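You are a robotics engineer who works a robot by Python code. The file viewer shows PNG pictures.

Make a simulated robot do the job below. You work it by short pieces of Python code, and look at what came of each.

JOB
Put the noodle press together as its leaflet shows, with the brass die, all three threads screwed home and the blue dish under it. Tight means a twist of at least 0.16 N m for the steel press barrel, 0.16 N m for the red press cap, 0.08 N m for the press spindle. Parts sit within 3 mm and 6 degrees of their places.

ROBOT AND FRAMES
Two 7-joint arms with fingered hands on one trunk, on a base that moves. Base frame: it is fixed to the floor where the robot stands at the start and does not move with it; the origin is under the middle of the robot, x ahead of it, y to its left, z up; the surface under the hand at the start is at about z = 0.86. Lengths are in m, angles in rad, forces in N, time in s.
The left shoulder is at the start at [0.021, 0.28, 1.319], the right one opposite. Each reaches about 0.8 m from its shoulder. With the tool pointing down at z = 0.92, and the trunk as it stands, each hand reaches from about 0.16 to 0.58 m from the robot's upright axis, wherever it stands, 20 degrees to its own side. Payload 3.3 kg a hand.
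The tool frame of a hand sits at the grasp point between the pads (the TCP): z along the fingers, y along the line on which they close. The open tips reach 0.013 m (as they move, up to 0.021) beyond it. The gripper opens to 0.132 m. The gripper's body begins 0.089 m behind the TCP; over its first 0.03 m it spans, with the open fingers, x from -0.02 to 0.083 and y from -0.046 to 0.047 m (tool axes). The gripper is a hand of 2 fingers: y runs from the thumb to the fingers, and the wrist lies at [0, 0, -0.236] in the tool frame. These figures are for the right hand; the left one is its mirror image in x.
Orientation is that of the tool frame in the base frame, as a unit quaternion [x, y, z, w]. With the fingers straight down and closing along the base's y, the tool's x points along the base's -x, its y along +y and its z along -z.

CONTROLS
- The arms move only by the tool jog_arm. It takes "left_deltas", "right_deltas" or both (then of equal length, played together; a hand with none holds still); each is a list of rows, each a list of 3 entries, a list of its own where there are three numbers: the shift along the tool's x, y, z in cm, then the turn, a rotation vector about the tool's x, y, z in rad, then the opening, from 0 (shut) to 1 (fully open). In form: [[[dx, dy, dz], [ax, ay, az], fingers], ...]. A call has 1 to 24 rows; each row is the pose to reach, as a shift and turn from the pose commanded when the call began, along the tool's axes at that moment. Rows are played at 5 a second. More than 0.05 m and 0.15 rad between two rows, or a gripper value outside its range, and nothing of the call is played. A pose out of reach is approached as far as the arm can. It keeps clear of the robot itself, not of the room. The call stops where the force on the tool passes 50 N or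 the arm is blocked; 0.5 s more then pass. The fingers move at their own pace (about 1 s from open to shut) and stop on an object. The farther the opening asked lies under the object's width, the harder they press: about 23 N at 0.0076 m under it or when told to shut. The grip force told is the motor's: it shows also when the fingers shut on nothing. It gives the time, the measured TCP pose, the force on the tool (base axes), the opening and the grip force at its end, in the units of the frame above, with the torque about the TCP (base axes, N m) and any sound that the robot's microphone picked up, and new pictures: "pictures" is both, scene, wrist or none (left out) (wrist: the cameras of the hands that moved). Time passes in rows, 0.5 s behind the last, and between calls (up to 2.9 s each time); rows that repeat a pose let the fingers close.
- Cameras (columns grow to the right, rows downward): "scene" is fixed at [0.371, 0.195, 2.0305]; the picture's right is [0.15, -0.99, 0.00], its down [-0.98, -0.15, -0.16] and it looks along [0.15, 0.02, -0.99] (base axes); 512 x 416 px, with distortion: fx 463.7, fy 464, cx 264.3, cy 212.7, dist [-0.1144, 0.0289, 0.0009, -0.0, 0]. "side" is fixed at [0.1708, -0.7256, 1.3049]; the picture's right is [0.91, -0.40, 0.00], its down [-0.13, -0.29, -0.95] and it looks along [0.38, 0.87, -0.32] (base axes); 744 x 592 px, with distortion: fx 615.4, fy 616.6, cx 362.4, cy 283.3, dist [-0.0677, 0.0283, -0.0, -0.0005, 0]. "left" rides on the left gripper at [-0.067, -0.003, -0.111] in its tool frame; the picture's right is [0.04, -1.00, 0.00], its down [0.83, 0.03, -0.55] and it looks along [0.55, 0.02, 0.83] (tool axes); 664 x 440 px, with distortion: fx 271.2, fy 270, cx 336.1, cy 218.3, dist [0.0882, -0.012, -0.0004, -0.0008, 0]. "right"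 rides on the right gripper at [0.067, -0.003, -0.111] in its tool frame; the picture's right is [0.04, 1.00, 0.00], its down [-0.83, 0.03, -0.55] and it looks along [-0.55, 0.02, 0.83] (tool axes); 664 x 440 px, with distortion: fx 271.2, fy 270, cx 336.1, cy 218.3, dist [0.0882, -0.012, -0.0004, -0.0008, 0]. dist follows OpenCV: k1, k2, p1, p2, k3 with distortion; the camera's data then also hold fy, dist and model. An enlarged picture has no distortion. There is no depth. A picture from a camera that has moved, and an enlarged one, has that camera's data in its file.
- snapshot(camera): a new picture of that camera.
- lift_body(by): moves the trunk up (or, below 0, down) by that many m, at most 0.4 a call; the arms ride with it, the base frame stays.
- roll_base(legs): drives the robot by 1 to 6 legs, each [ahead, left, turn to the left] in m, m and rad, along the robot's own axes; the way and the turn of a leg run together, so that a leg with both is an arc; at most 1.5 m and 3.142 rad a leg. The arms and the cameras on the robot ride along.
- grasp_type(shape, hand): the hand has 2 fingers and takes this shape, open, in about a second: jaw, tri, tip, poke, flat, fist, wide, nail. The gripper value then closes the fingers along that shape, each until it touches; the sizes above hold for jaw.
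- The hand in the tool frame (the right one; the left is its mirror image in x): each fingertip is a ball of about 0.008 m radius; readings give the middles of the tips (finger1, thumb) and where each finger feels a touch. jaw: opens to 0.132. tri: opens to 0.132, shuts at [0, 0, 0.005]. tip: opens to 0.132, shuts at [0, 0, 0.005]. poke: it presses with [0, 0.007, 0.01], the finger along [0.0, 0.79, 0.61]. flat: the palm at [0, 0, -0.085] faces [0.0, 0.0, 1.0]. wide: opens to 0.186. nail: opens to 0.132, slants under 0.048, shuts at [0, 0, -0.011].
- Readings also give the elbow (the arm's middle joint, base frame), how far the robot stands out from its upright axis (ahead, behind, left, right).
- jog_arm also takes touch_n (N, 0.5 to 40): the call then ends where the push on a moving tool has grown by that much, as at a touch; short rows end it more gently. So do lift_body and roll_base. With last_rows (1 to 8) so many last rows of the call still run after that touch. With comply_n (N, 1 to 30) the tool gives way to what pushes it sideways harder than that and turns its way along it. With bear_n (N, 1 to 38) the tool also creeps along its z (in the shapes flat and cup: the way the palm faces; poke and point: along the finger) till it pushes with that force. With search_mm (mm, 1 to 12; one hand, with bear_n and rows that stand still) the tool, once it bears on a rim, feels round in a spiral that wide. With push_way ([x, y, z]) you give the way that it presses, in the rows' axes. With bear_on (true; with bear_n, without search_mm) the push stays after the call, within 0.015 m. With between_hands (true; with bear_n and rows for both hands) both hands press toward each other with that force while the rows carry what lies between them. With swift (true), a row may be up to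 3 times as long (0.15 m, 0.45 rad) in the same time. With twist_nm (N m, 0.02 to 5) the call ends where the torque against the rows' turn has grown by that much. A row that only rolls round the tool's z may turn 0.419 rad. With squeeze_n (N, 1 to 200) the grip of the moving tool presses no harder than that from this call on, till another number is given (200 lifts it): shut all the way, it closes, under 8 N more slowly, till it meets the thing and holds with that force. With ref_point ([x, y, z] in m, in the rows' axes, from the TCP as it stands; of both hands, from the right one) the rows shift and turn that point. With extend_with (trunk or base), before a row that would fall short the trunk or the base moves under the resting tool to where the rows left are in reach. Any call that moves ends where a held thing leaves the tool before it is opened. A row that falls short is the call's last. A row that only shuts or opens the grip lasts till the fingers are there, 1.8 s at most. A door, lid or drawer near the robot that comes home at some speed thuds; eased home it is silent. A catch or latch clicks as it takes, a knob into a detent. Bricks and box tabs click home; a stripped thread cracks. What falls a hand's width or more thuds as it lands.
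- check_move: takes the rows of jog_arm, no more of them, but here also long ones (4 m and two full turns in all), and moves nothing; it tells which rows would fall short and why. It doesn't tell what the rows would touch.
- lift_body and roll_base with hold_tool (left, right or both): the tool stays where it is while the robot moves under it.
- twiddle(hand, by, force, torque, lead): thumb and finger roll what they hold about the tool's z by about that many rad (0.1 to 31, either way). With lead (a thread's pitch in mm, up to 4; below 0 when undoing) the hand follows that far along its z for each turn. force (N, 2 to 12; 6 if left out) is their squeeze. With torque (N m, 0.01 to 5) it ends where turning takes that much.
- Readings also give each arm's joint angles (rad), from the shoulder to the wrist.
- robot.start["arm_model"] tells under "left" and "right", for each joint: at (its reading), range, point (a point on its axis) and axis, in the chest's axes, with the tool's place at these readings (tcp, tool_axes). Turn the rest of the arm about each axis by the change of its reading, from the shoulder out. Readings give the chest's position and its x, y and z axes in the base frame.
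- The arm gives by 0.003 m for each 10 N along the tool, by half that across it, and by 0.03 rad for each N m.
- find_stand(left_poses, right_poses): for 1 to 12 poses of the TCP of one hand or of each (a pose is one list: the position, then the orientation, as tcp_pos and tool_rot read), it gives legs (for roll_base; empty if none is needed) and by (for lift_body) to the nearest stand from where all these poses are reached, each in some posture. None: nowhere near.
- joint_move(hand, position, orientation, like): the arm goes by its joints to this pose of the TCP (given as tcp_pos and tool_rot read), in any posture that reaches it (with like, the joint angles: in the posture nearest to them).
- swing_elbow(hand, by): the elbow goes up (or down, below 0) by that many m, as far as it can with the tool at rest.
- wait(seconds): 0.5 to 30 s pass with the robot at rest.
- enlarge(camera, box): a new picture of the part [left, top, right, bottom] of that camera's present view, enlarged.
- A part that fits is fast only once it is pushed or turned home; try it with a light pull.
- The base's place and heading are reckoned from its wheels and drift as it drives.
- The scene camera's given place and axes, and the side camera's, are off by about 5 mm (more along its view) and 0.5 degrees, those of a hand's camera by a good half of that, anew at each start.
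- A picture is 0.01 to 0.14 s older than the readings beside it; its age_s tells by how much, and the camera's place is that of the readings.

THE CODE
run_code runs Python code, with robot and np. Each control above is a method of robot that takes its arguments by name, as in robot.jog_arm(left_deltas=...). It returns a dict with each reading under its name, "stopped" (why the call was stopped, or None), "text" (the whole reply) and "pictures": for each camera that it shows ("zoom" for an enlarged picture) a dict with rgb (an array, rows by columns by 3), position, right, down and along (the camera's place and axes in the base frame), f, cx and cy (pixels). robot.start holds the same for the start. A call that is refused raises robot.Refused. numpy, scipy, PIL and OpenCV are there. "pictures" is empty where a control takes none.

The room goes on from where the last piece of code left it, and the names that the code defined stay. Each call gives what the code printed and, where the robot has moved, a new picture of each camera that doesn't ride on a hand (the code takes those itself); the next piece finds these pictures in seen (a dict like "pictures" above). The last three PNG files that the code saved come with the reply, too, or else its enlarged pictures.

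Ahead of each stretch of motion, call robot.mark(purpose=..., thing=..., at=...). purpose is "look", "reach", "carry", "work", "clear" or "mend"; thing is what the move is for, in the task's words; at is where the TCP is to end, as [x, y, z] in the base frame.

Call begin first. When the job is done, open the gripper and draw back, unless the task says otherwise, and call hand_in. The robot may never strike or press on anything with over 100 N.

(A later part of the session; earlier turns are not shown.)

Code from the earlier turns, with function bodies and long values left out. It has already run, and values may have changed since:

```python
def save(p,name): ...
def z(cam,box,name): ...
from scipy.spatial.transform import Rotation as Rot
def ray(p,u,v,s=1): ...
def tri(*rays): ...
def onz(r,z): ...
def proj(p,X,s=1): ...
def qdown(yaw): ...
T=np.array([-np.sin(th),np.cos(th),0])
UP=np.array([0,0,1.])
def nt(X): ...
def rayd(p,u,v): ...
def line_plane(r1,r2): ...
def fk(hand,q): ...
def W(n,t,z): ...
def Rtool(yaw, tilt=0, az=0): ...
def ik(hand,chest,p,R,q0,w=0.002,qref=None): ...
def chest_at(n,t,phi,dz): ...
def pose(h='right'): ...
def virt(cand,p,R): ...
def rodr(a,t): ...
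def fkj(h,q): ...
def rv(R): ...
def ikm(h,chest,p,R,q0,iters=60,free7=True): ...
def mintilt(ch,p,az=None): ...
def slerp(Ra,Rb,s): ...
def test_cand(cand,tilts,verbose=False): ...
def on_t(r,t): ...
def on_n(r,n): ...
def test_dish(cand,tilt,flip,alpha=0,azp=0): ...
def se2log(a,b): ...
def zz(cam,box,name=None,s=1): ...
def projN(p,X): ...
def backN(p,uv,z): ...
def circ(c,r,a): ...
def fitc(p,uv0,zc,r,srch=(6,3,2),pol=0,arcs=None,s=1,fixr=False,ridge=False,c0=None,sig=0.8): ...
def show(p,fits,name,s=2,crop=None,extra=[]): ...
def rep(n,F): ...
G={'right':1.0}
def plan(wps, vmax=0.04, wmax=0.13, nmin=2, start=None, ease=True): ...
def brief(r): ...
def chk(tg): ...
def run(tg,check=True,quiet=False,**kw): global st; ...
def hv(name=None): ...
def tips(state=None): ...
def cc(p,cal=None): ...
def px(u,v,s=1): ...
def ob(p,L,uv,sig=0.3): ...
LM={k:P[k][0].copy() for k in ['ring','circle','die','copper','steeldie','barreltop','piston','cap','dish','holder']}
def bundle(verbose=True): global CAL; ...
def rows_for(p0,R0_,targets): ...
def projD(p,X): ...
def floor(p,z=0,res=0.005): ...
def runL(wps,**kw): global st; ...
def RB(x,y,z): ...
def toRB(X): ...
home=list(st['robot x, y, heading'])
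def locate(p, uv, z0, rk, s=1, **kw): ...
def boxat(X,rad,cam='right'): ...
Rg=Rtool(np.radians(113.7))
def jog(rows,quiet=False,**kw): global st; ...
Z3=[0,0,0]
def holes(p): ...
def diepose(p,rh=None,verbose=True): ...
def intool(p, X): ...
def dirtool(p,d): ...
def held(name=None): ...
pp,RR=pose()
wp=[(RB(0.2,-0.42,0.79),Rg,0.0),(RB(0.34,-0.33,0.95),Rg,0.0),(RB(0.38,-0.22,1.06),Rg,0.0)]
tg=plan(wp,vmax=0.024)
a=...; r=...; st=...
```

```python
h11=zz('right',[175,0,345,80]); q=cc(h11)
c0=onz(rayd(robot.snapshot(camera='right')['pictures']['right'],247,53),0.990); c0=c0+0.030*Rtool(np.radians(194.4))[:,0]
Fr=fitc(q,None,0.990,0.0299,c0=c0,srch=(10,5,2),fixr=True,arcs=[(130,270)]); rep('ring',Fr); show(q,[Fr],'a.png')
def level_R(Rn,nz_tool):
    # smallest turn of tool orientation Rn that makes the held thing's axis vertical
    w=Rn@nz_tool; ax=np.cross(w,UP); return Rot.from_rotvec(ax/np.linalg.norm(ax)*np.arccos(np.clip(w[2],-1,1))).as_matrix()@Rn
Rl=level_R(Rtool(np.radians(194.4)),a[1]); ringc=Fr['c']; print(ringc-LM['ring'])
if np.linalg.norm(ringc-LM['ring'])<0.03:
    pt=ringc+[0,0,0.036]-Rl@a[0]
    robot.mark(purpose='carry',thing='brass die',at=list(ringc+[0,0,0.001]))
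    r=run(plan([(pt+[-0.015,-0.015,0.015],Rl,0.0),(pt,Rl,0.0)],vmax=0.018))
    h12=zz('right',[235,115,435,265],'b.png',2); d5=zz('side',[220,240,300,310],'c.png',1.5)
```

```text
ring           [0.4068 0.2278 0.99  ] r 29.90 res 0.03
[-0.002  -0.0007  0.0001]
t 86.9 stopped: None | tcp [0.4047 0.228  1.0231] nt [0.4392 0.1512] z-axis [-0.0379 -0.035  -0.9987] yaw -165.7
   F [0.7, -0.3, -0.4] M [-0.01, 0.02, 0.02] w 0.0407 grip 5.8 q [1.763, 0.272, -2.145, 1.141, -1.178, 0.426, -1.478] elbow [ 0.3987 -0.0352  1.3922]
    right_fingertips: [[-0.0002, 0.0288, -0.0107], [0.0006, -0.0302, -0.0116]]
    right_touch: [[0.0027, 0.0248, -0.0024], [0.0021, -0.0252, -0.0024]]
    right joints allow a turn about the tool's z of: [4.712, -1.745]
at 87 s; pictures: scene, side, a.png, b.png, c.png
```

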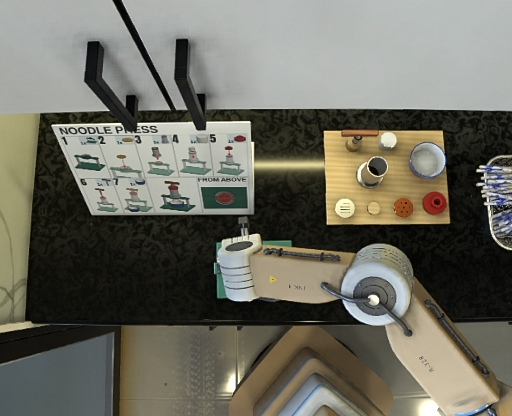

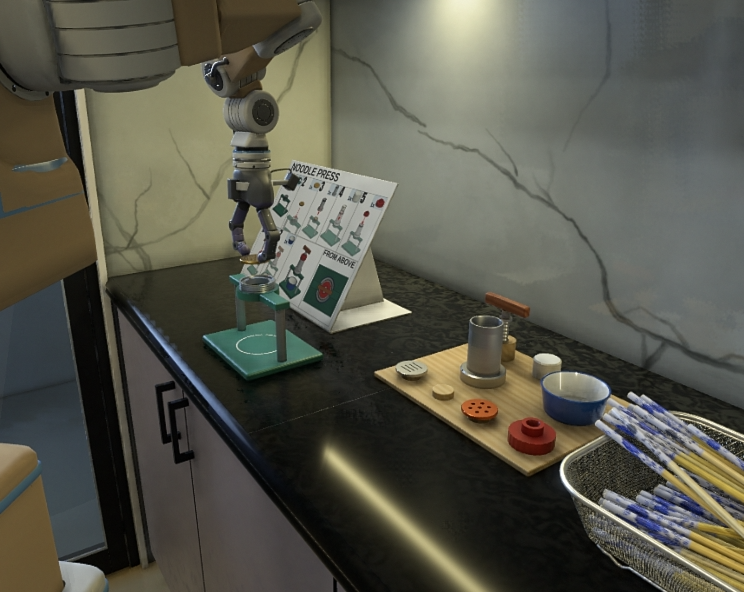

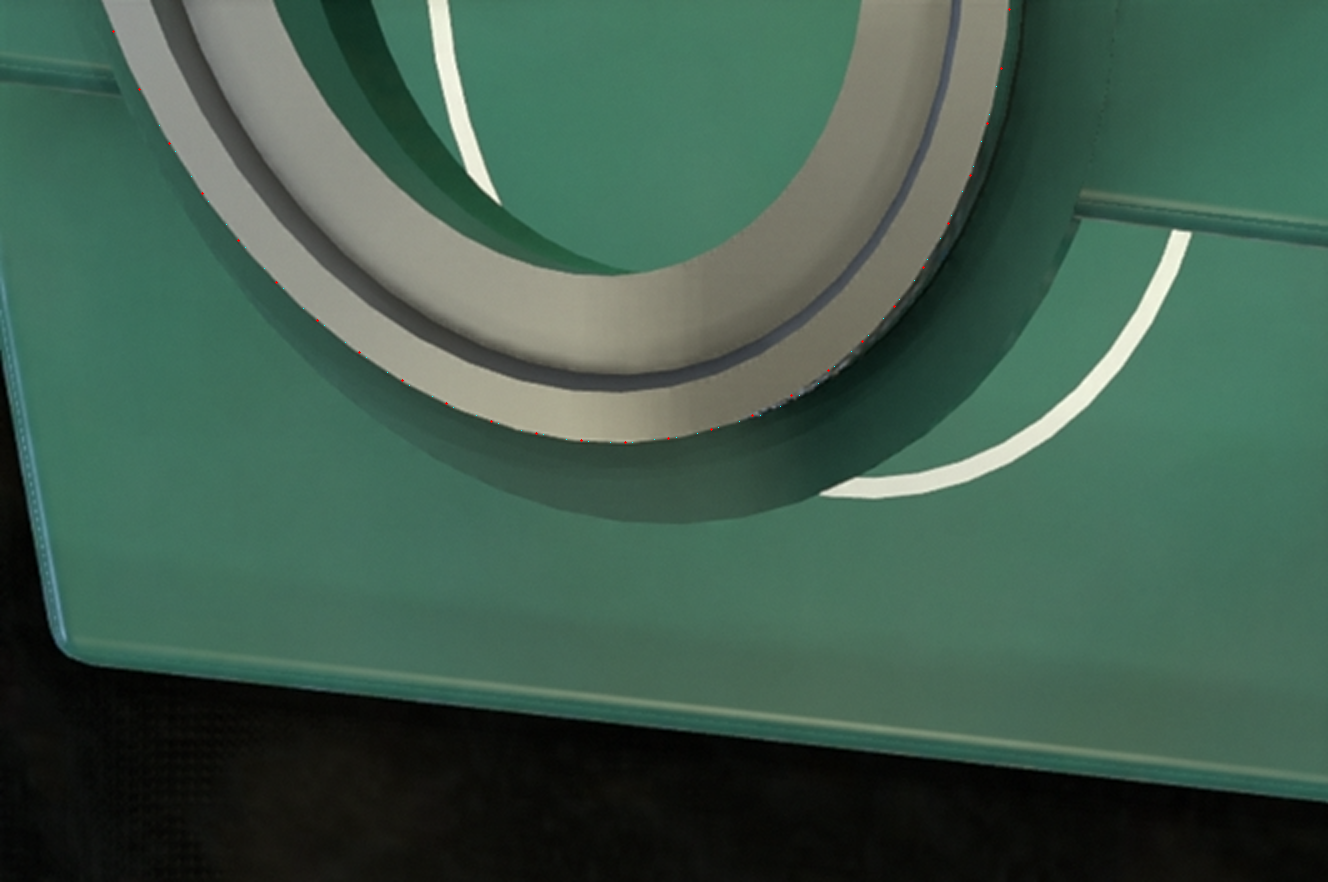

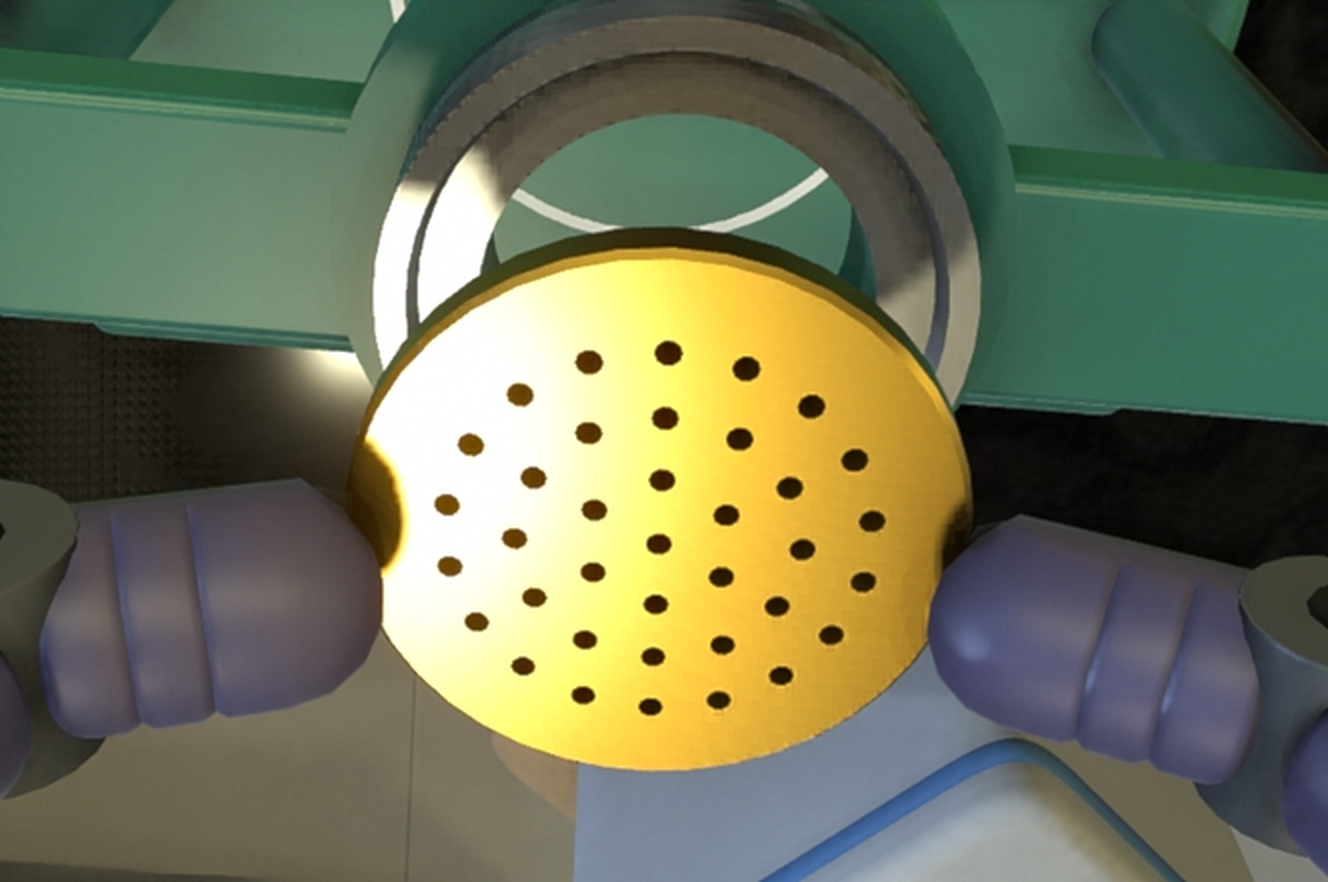

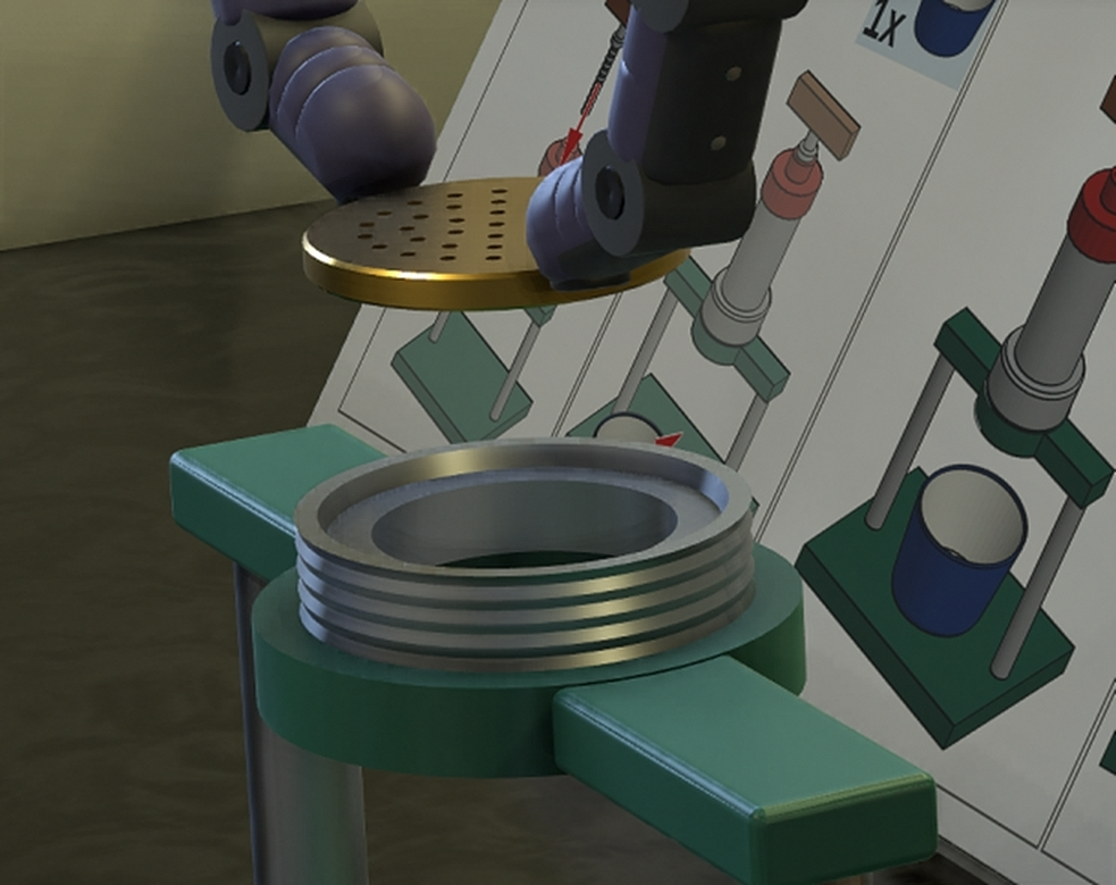

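```python
q=cc(h12); cd,nz=diepose(h12,verbose=False)
Fr=locate(h12,None,0.990,0.0299,c0=ringc,srch=(10,4,2),arcs=[(-85,115)]); rep('ring outer',Fr); print(Fr['C'])
Fi=fitc(q,None,0.9865,0.02,c0=np.r_[Fr['c'][:2],0.9865],srch=(8,4,2),arcs=[(-55,85)]); rep('ring inner',Fi)
show(q,[Fr,Fi],'a.png')
print('die',cd,nz,'offset die-ring',cd-Fr['C'])
qs=cc(d5); ds=on_t(ray(qs,497,226,1.5),cd@T); rs=on_t(ray(qs,524,507,1.5),ringc@T); print('side: lateral',(ds-rs)@qs['right'],'dz',ds[2]-rs[2],'hand lateral',(cd-Fr['C'])@qs['right'])
```

```text
ring outer     [0.4062 0.2281 0.99  ] r 29.83 res 0.02
[0.406  0.2281 0.9897]
ring inner     [0.4061 0.2281 0.9865] r 19.96 res 0.01
die [0.4056 0.2307 1.0288] [-0.0103  0.0228  0.9997] offset die-ring [-0.0004  0.0026  0.0392]
side: lateral -0.0018747227440063352 dz 0.037683662311899124 hand lateral -0.0013288576473522566
at 87 s; pictures: a.png
```

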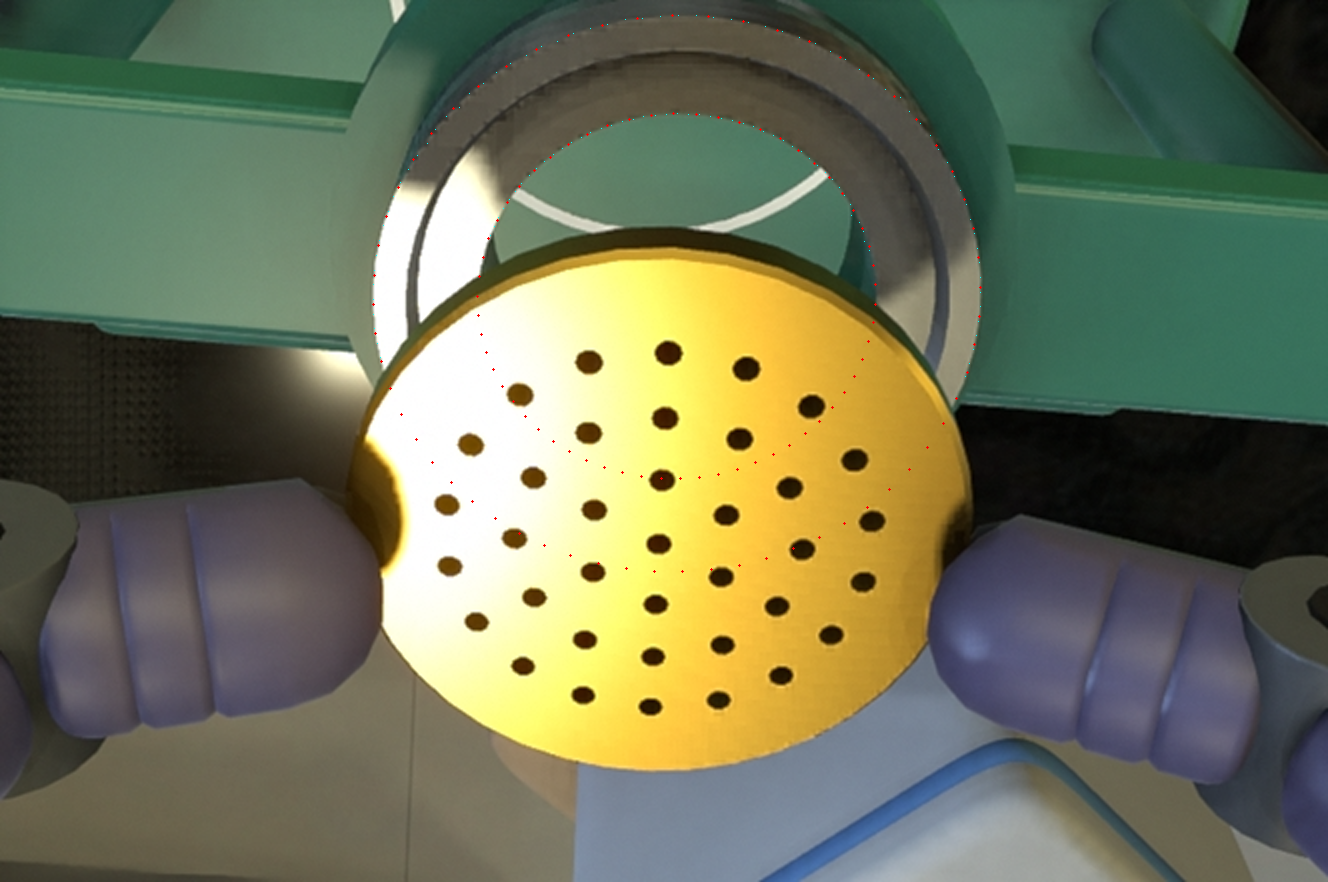

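```python
def rel(dw,dR=None,g=None,n=4,vmax=None,**kw):
    # small world-frame shift and turn, from the commanded pose
    pp,RR=pose(); g=G['right'] if g is None else g
    R2=RR if dR is None else Rot.from_rotvec(dR).as_matrix()@RR
    L=np.linalg.norm(dw); tg=plan([(pp+np.array(dw),R2,g)],vmax=vmax or max(L/max(n-2,1),1e-4),nmin=n)
    return run(tg,check=False,**kw)
r=rel([0.0007,-0.0026,-0.028],dR=np.cross(nz,UP),n=6)
h13=zz('right',[235,115,435,265],'a.png',2); d5=zz('side',[220,240,300,310],'c.png',1.5)
q=cc(h13); cd,nz=diepose(h13,verbose=False)
Fr=locate(h13,None,0.990,0.0299,c0=Fr['c'],srch=(10,4,2),arcs=[(-50,80)]); rep('ring outer',Fr); print(Fr['C'])
print('die',cd,nz,'offset die-ring',cd-Fr['C'],cd-Fr['c']); show(q,[Fr],'a.png')
```

```text
t 88.7 stopped: None | tcp [0.4045 0.2257 0.9948] nt [0.4386 0.149 ] z-axis [-0.0503 -0.0164 -0.9986] yaw -165.6
   F [0.5, -0.3, -1.7] M [0.02, 0.0, 0.01] w 0.0409 grip 6.2 q [1.7, 0.302, -2.14, 1.157, -1.117, 0.368, -1.47] elbow [ 0.4017 -0.0434  1.3722]
    right_fingertips: [[-0.0002, 0.0282, -0.0114], [-0.0003, -0.0299, -0.0097]]
    right_touch: [[0.0034, 0.024, -0.0029], [0.0024, -0.0259, -0.0037]]
    right joints allow a turn about the tool's z of: [4.712, -1.745]
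ring outer     [0.405  0.2273 0.99  ] r 29.79 res 0.02
[0.4048 0.2273 0.9896]
die [0.4044 0.2268 0.9996] [-0.0064  0.0151  0.9999] offset die-ring [-0.0003 -0.0005  0.01  ] [-0.0006 -0.0005  0.0096]
at 89 s; pictures: scene, side, c.png, a.png
```

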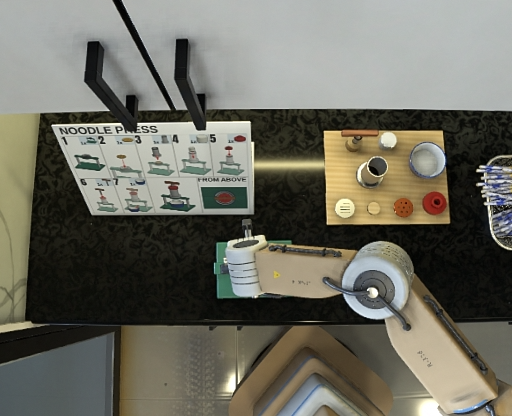

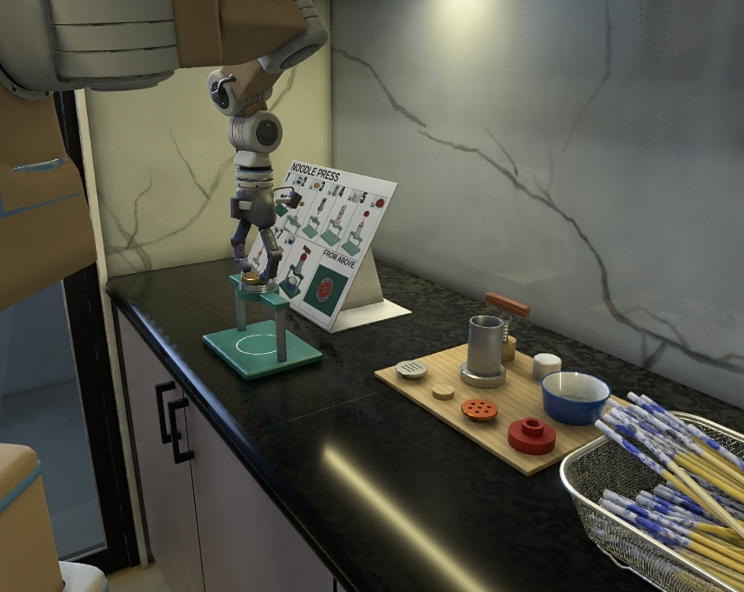

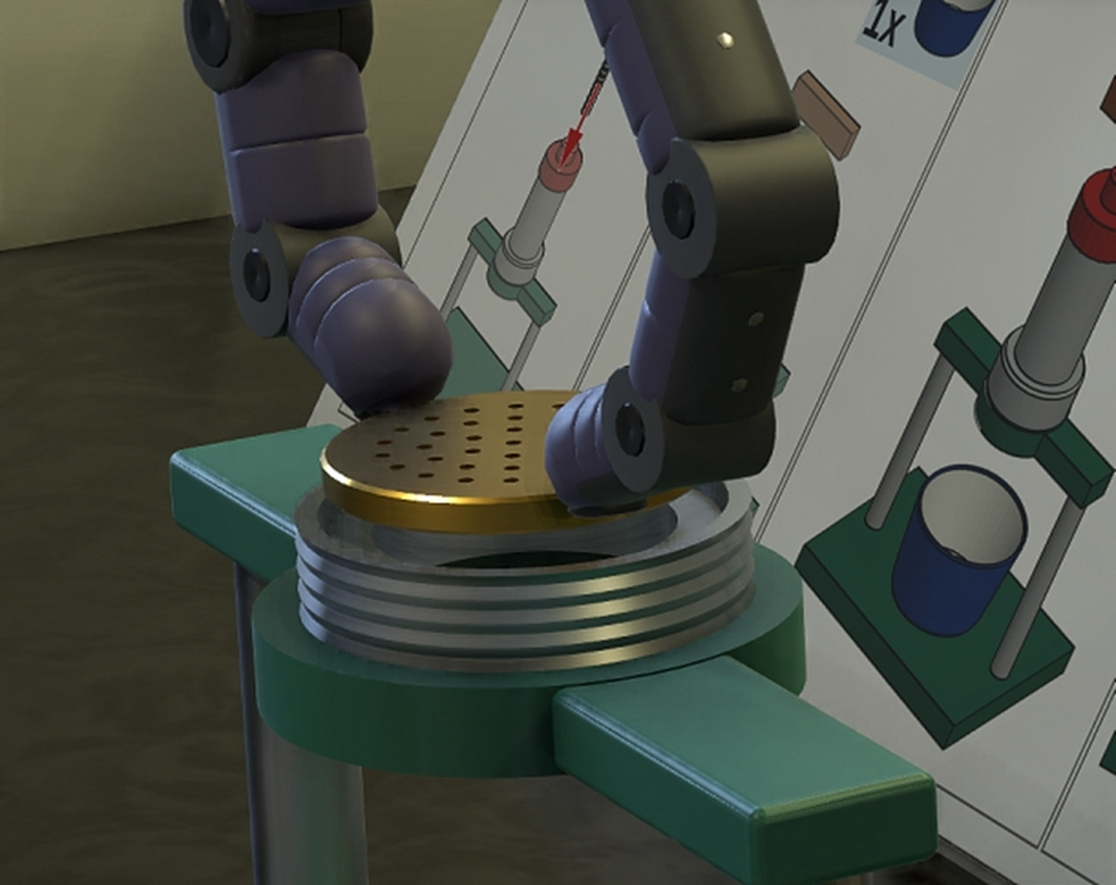

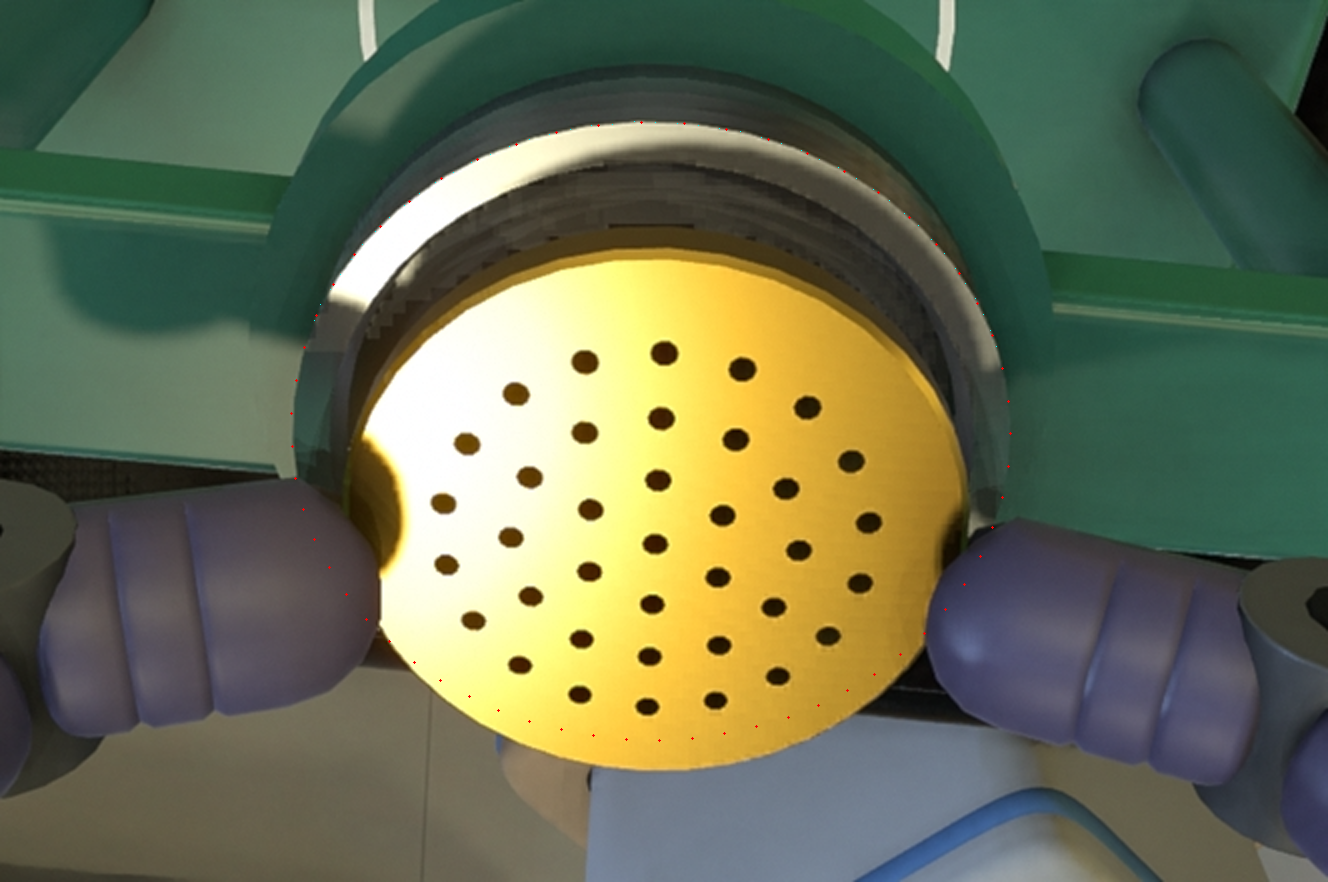

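```python
r=rel([0.0007,0.0004,-0.0085],n=6,touch_n=2)
d5=zz('side',[220,240,300,310],'c.png',1.5); h13=zz('right',[235,115,435,265],'a.png',2)
cd,nz=diepose(h13,verbose=False); Fr=locate(h13,None,0.990,0.0299,c0=Fr['c'],srch=(10,4,2),arcs=[(-50,80)]); print(nz,cd-Fr['C'])
```

```text
t 90.5 stopped: stopped in row 6 (right hand): the force on the tool changed by as much as was asked; the commanded pose now lies on the row's line, as far along as the tool got | tcp [0.4062 0.2259 0.9874] nt [0.4403 0.1489] z-axis [-0.0503 -0.0164 -0.9986] yaw -165.6
   F [-0.3, 0.3, -0.7] M [0.02, -0.01, -0.01] w 0.0409 grip 6.2 q [1.684, 0.297, -2.147, 1.14, -1.107, 0.367, -1.478] elbow [ 0.4036 -0.0405  1.3683]
    right_fingertips: [[0.0001, 0.0294, -0.011], [0.0005, -0.0296, -0.0106]]
    right_touch: [[0.0017, 0.0253, -0.0031], [0.0022, -0.0264, -0.0029]]
    right joints allow a turn about the tool's z of: [4.712, -1.745]
    stopped in row 6 (right hand): the force on the tool changed by as much as was asked; the commanded pose now lies on the row's line, as far along as the tool got
[-0.0061  0.0005  1.    ] [ 0.0016 -0.0008  0.0033]
at 91 s; pictures: scene, side, c.png, a.png
```

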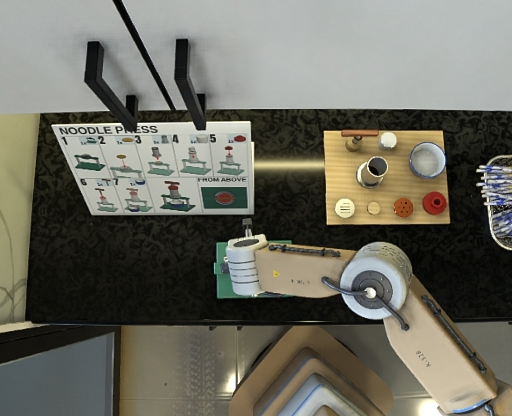

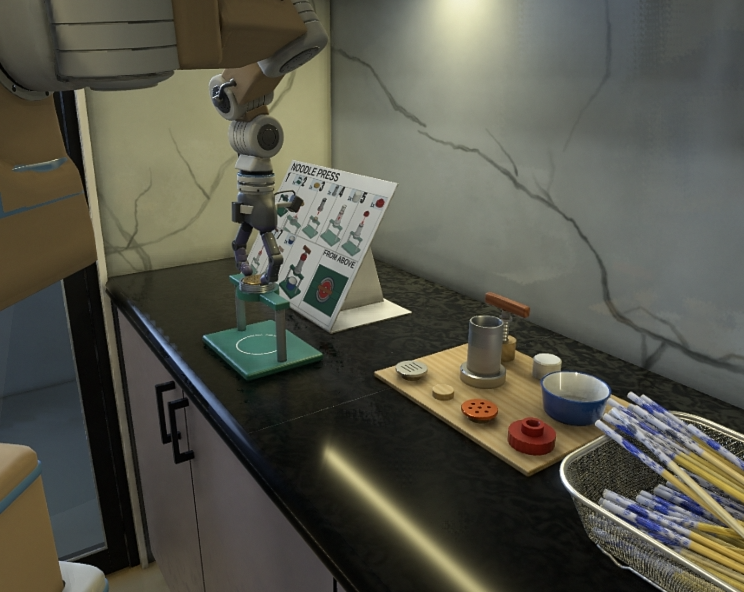

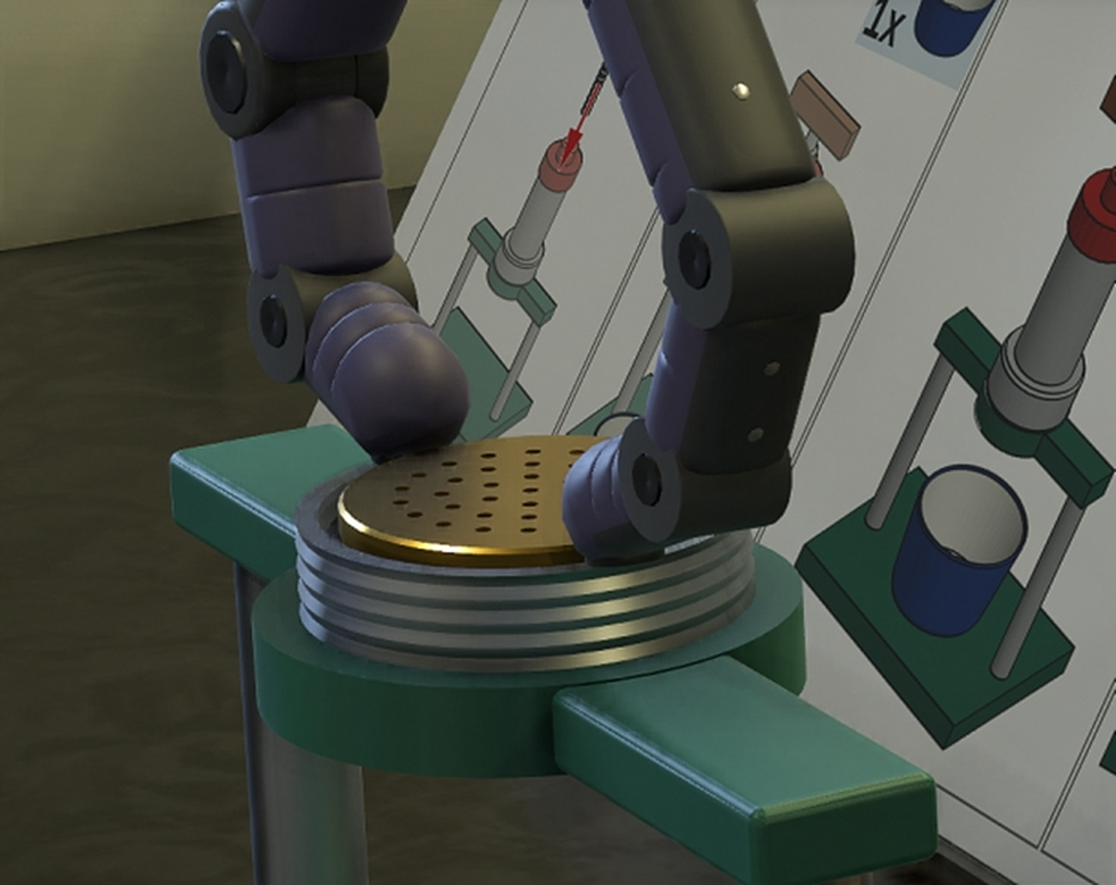

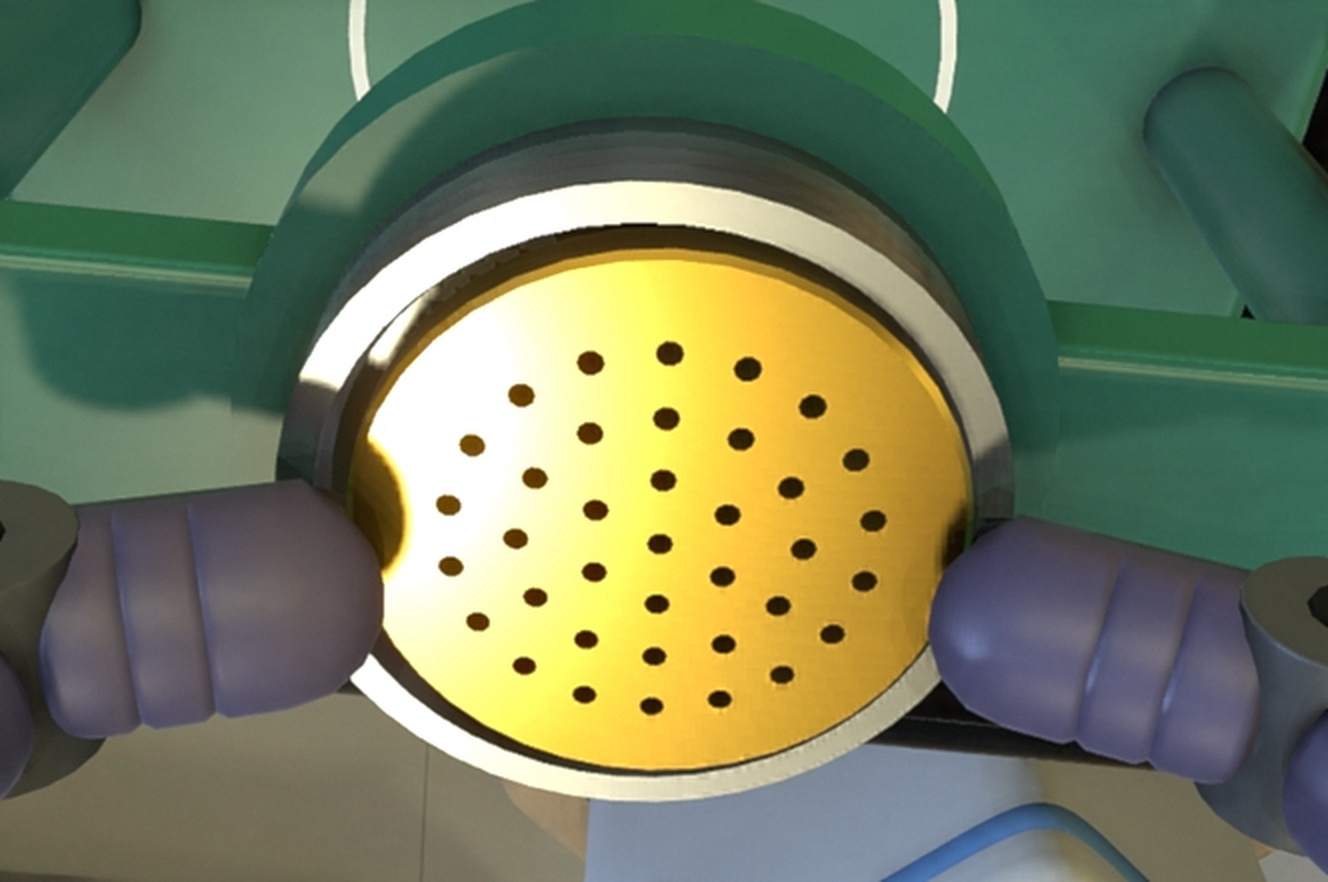

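```python
pp,RR=pose(); d=RR.T@np.array([-0.0011,0.0006,0])*100; u=RR.T@UP*100
robot.mark(purpose='clear',thing='brass die',at=list(pp+[0,0,0.05]))
r=jog([(d,Z3,0.0),(d,Z3,0.365),(d,Z3,0.365),(d+u*0.008,Z3,0.37),(d+u*0.025,Z3,0.45),(d+u*0.045,Z3,0.6),(d+u*0.055,Z3,0.7)])
d5=zz('side',[220,240,300,310],'c.png',1.5); h14=zz('right',[250,100,420,230],'a.png',2)
cd,nz=diepose(h14,verbose=False); Fr=locate(h14,None,0.990,0.0299,c0=Fr['c'],srch=(12,4,2)); print(nz,cd-Fr['C'],Fr['C'],Fr['c'])
```

```text
t 92.8 stopped: None | tcp [0.4031 0.2257 1.0431] nt [0.4372 0.1492] z-axis [-0.0503 -0.0164 -0.9986] yaw -165.6
   F [0.5, 0.2, 0.5] M [0.01, 0.02, 0.02] w 0.0874 grip 0.1 q [1.806, 0.319, -2.108, 1.213, -1.201, 0.417, -1.463] elbow [ 0.4034 -0.0505  1.4036]
    right_fingertips: [[0.0005, 0.053, 0.0047], [0.0001, -0.0543, 0.0039]]
    right joints allow a turn about the tool's z of: [4.538, -1.745]
[-0.0036 -0.0006  1.    ] [ 0.0003 -0.0003  0.0037] [0.4059 0.2279 0.9882] [0.4066 0.2281 0.99  ]
at 93 s; pictures: scene, side, c.png, a.png
```

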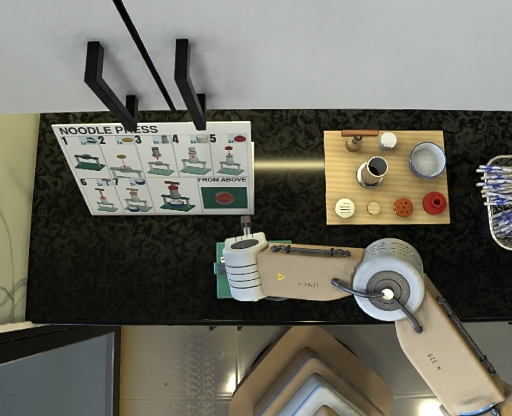

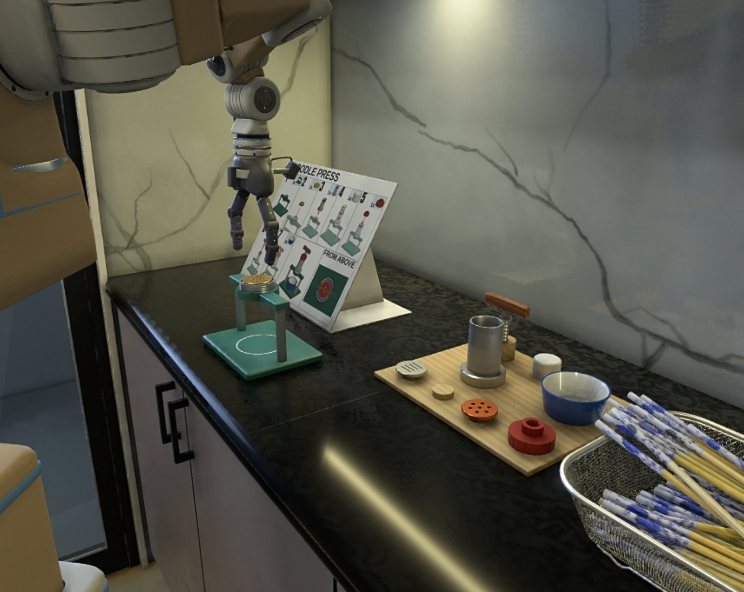

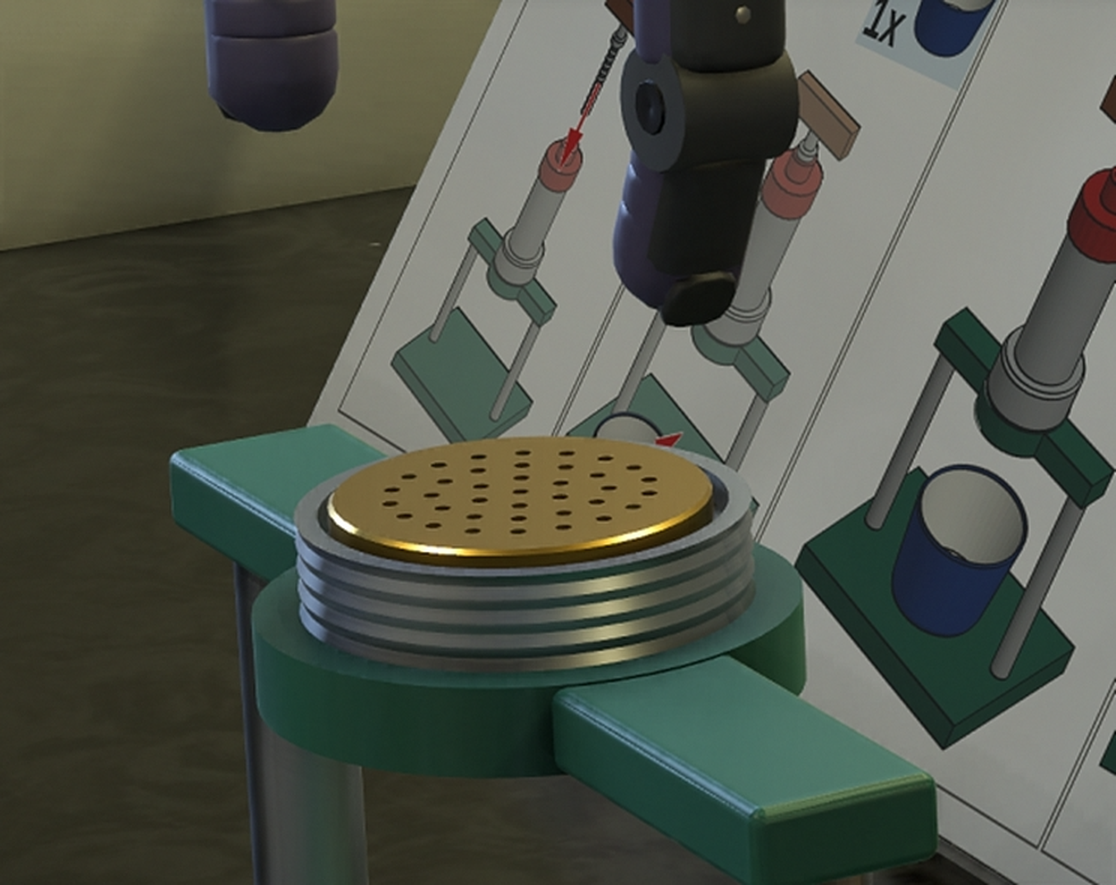

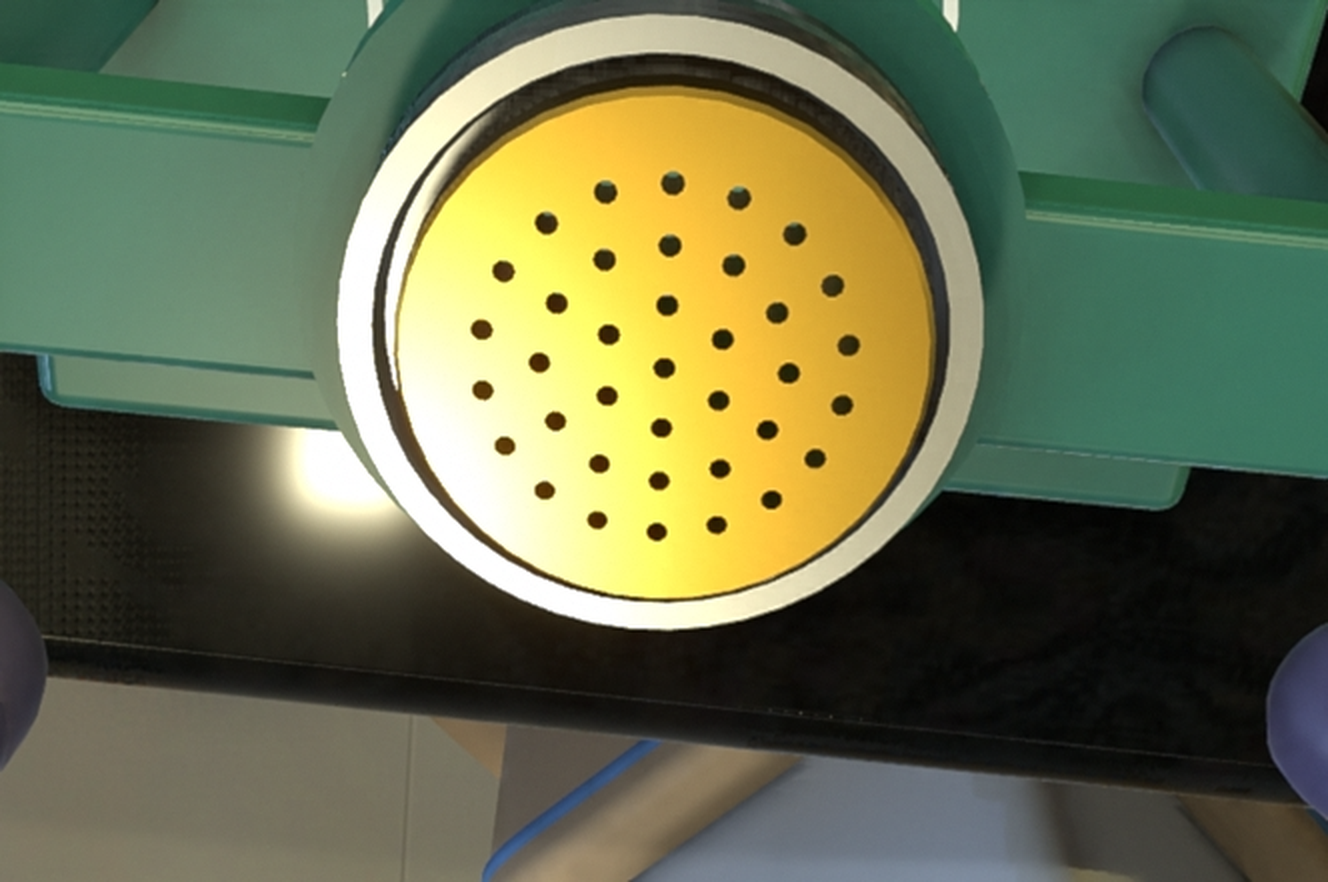

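```python
RING=np.array([0.4058,0.2278,0.990]); DR=RING-LM['ring']; DR[2]=0; print(DR)
bt=LM['barreltop']+DR; YB=np.radians(198); Rb=Rtool(YB)
robot.mark(purpose='reach',thing='steel press barrel',at=list(bt-[0,0,0.015]))
r=robot.grasp_type(shape='jaw',hand='right'); st=r; G['right']=1.0
tg=plan([(W(0.56,0.0,1.05),Rb,0.75),(bt+[-0.012,0.008,0.06],Rb,0.58),(bt+[0,0,0.028],Rb,0.55)]); print(len(tg))
r=run(tg,squeeze_n=200)
hb=zz('right',[225,95,445,245],'a.png',2); sb=zz('side',[435,275,540,395],'b.png',1.3)
```

```text
[-0.003  -0.0007  0.    ]
13
t 97.3 stopped: None | tcp [ 0.6906 -0.0239  0.9889] nt [ 0.6749 -0.1482] z-axis [-0.0043  0.0014 -1.    ] yaw -162.1
   F [0.6, 0.2, -0.1] M [0.01, 0.0, -0.01] w 0.0728 grip 0.0 q [1.621, 0.801, -2.456, 0.569, -1.047, 0.714, -2.477] elbow [ 0.458  -0.1816  1.3385]
    right_fingertips: [[0.0006, 0.0435, 0.0056], [-0.0004, -0.0446, 0.0061]]
    right joints allow a turn about the tool's z of: [5.585, -0.524]
at 97 s; pictures: scene, side, a.png, b.png
```

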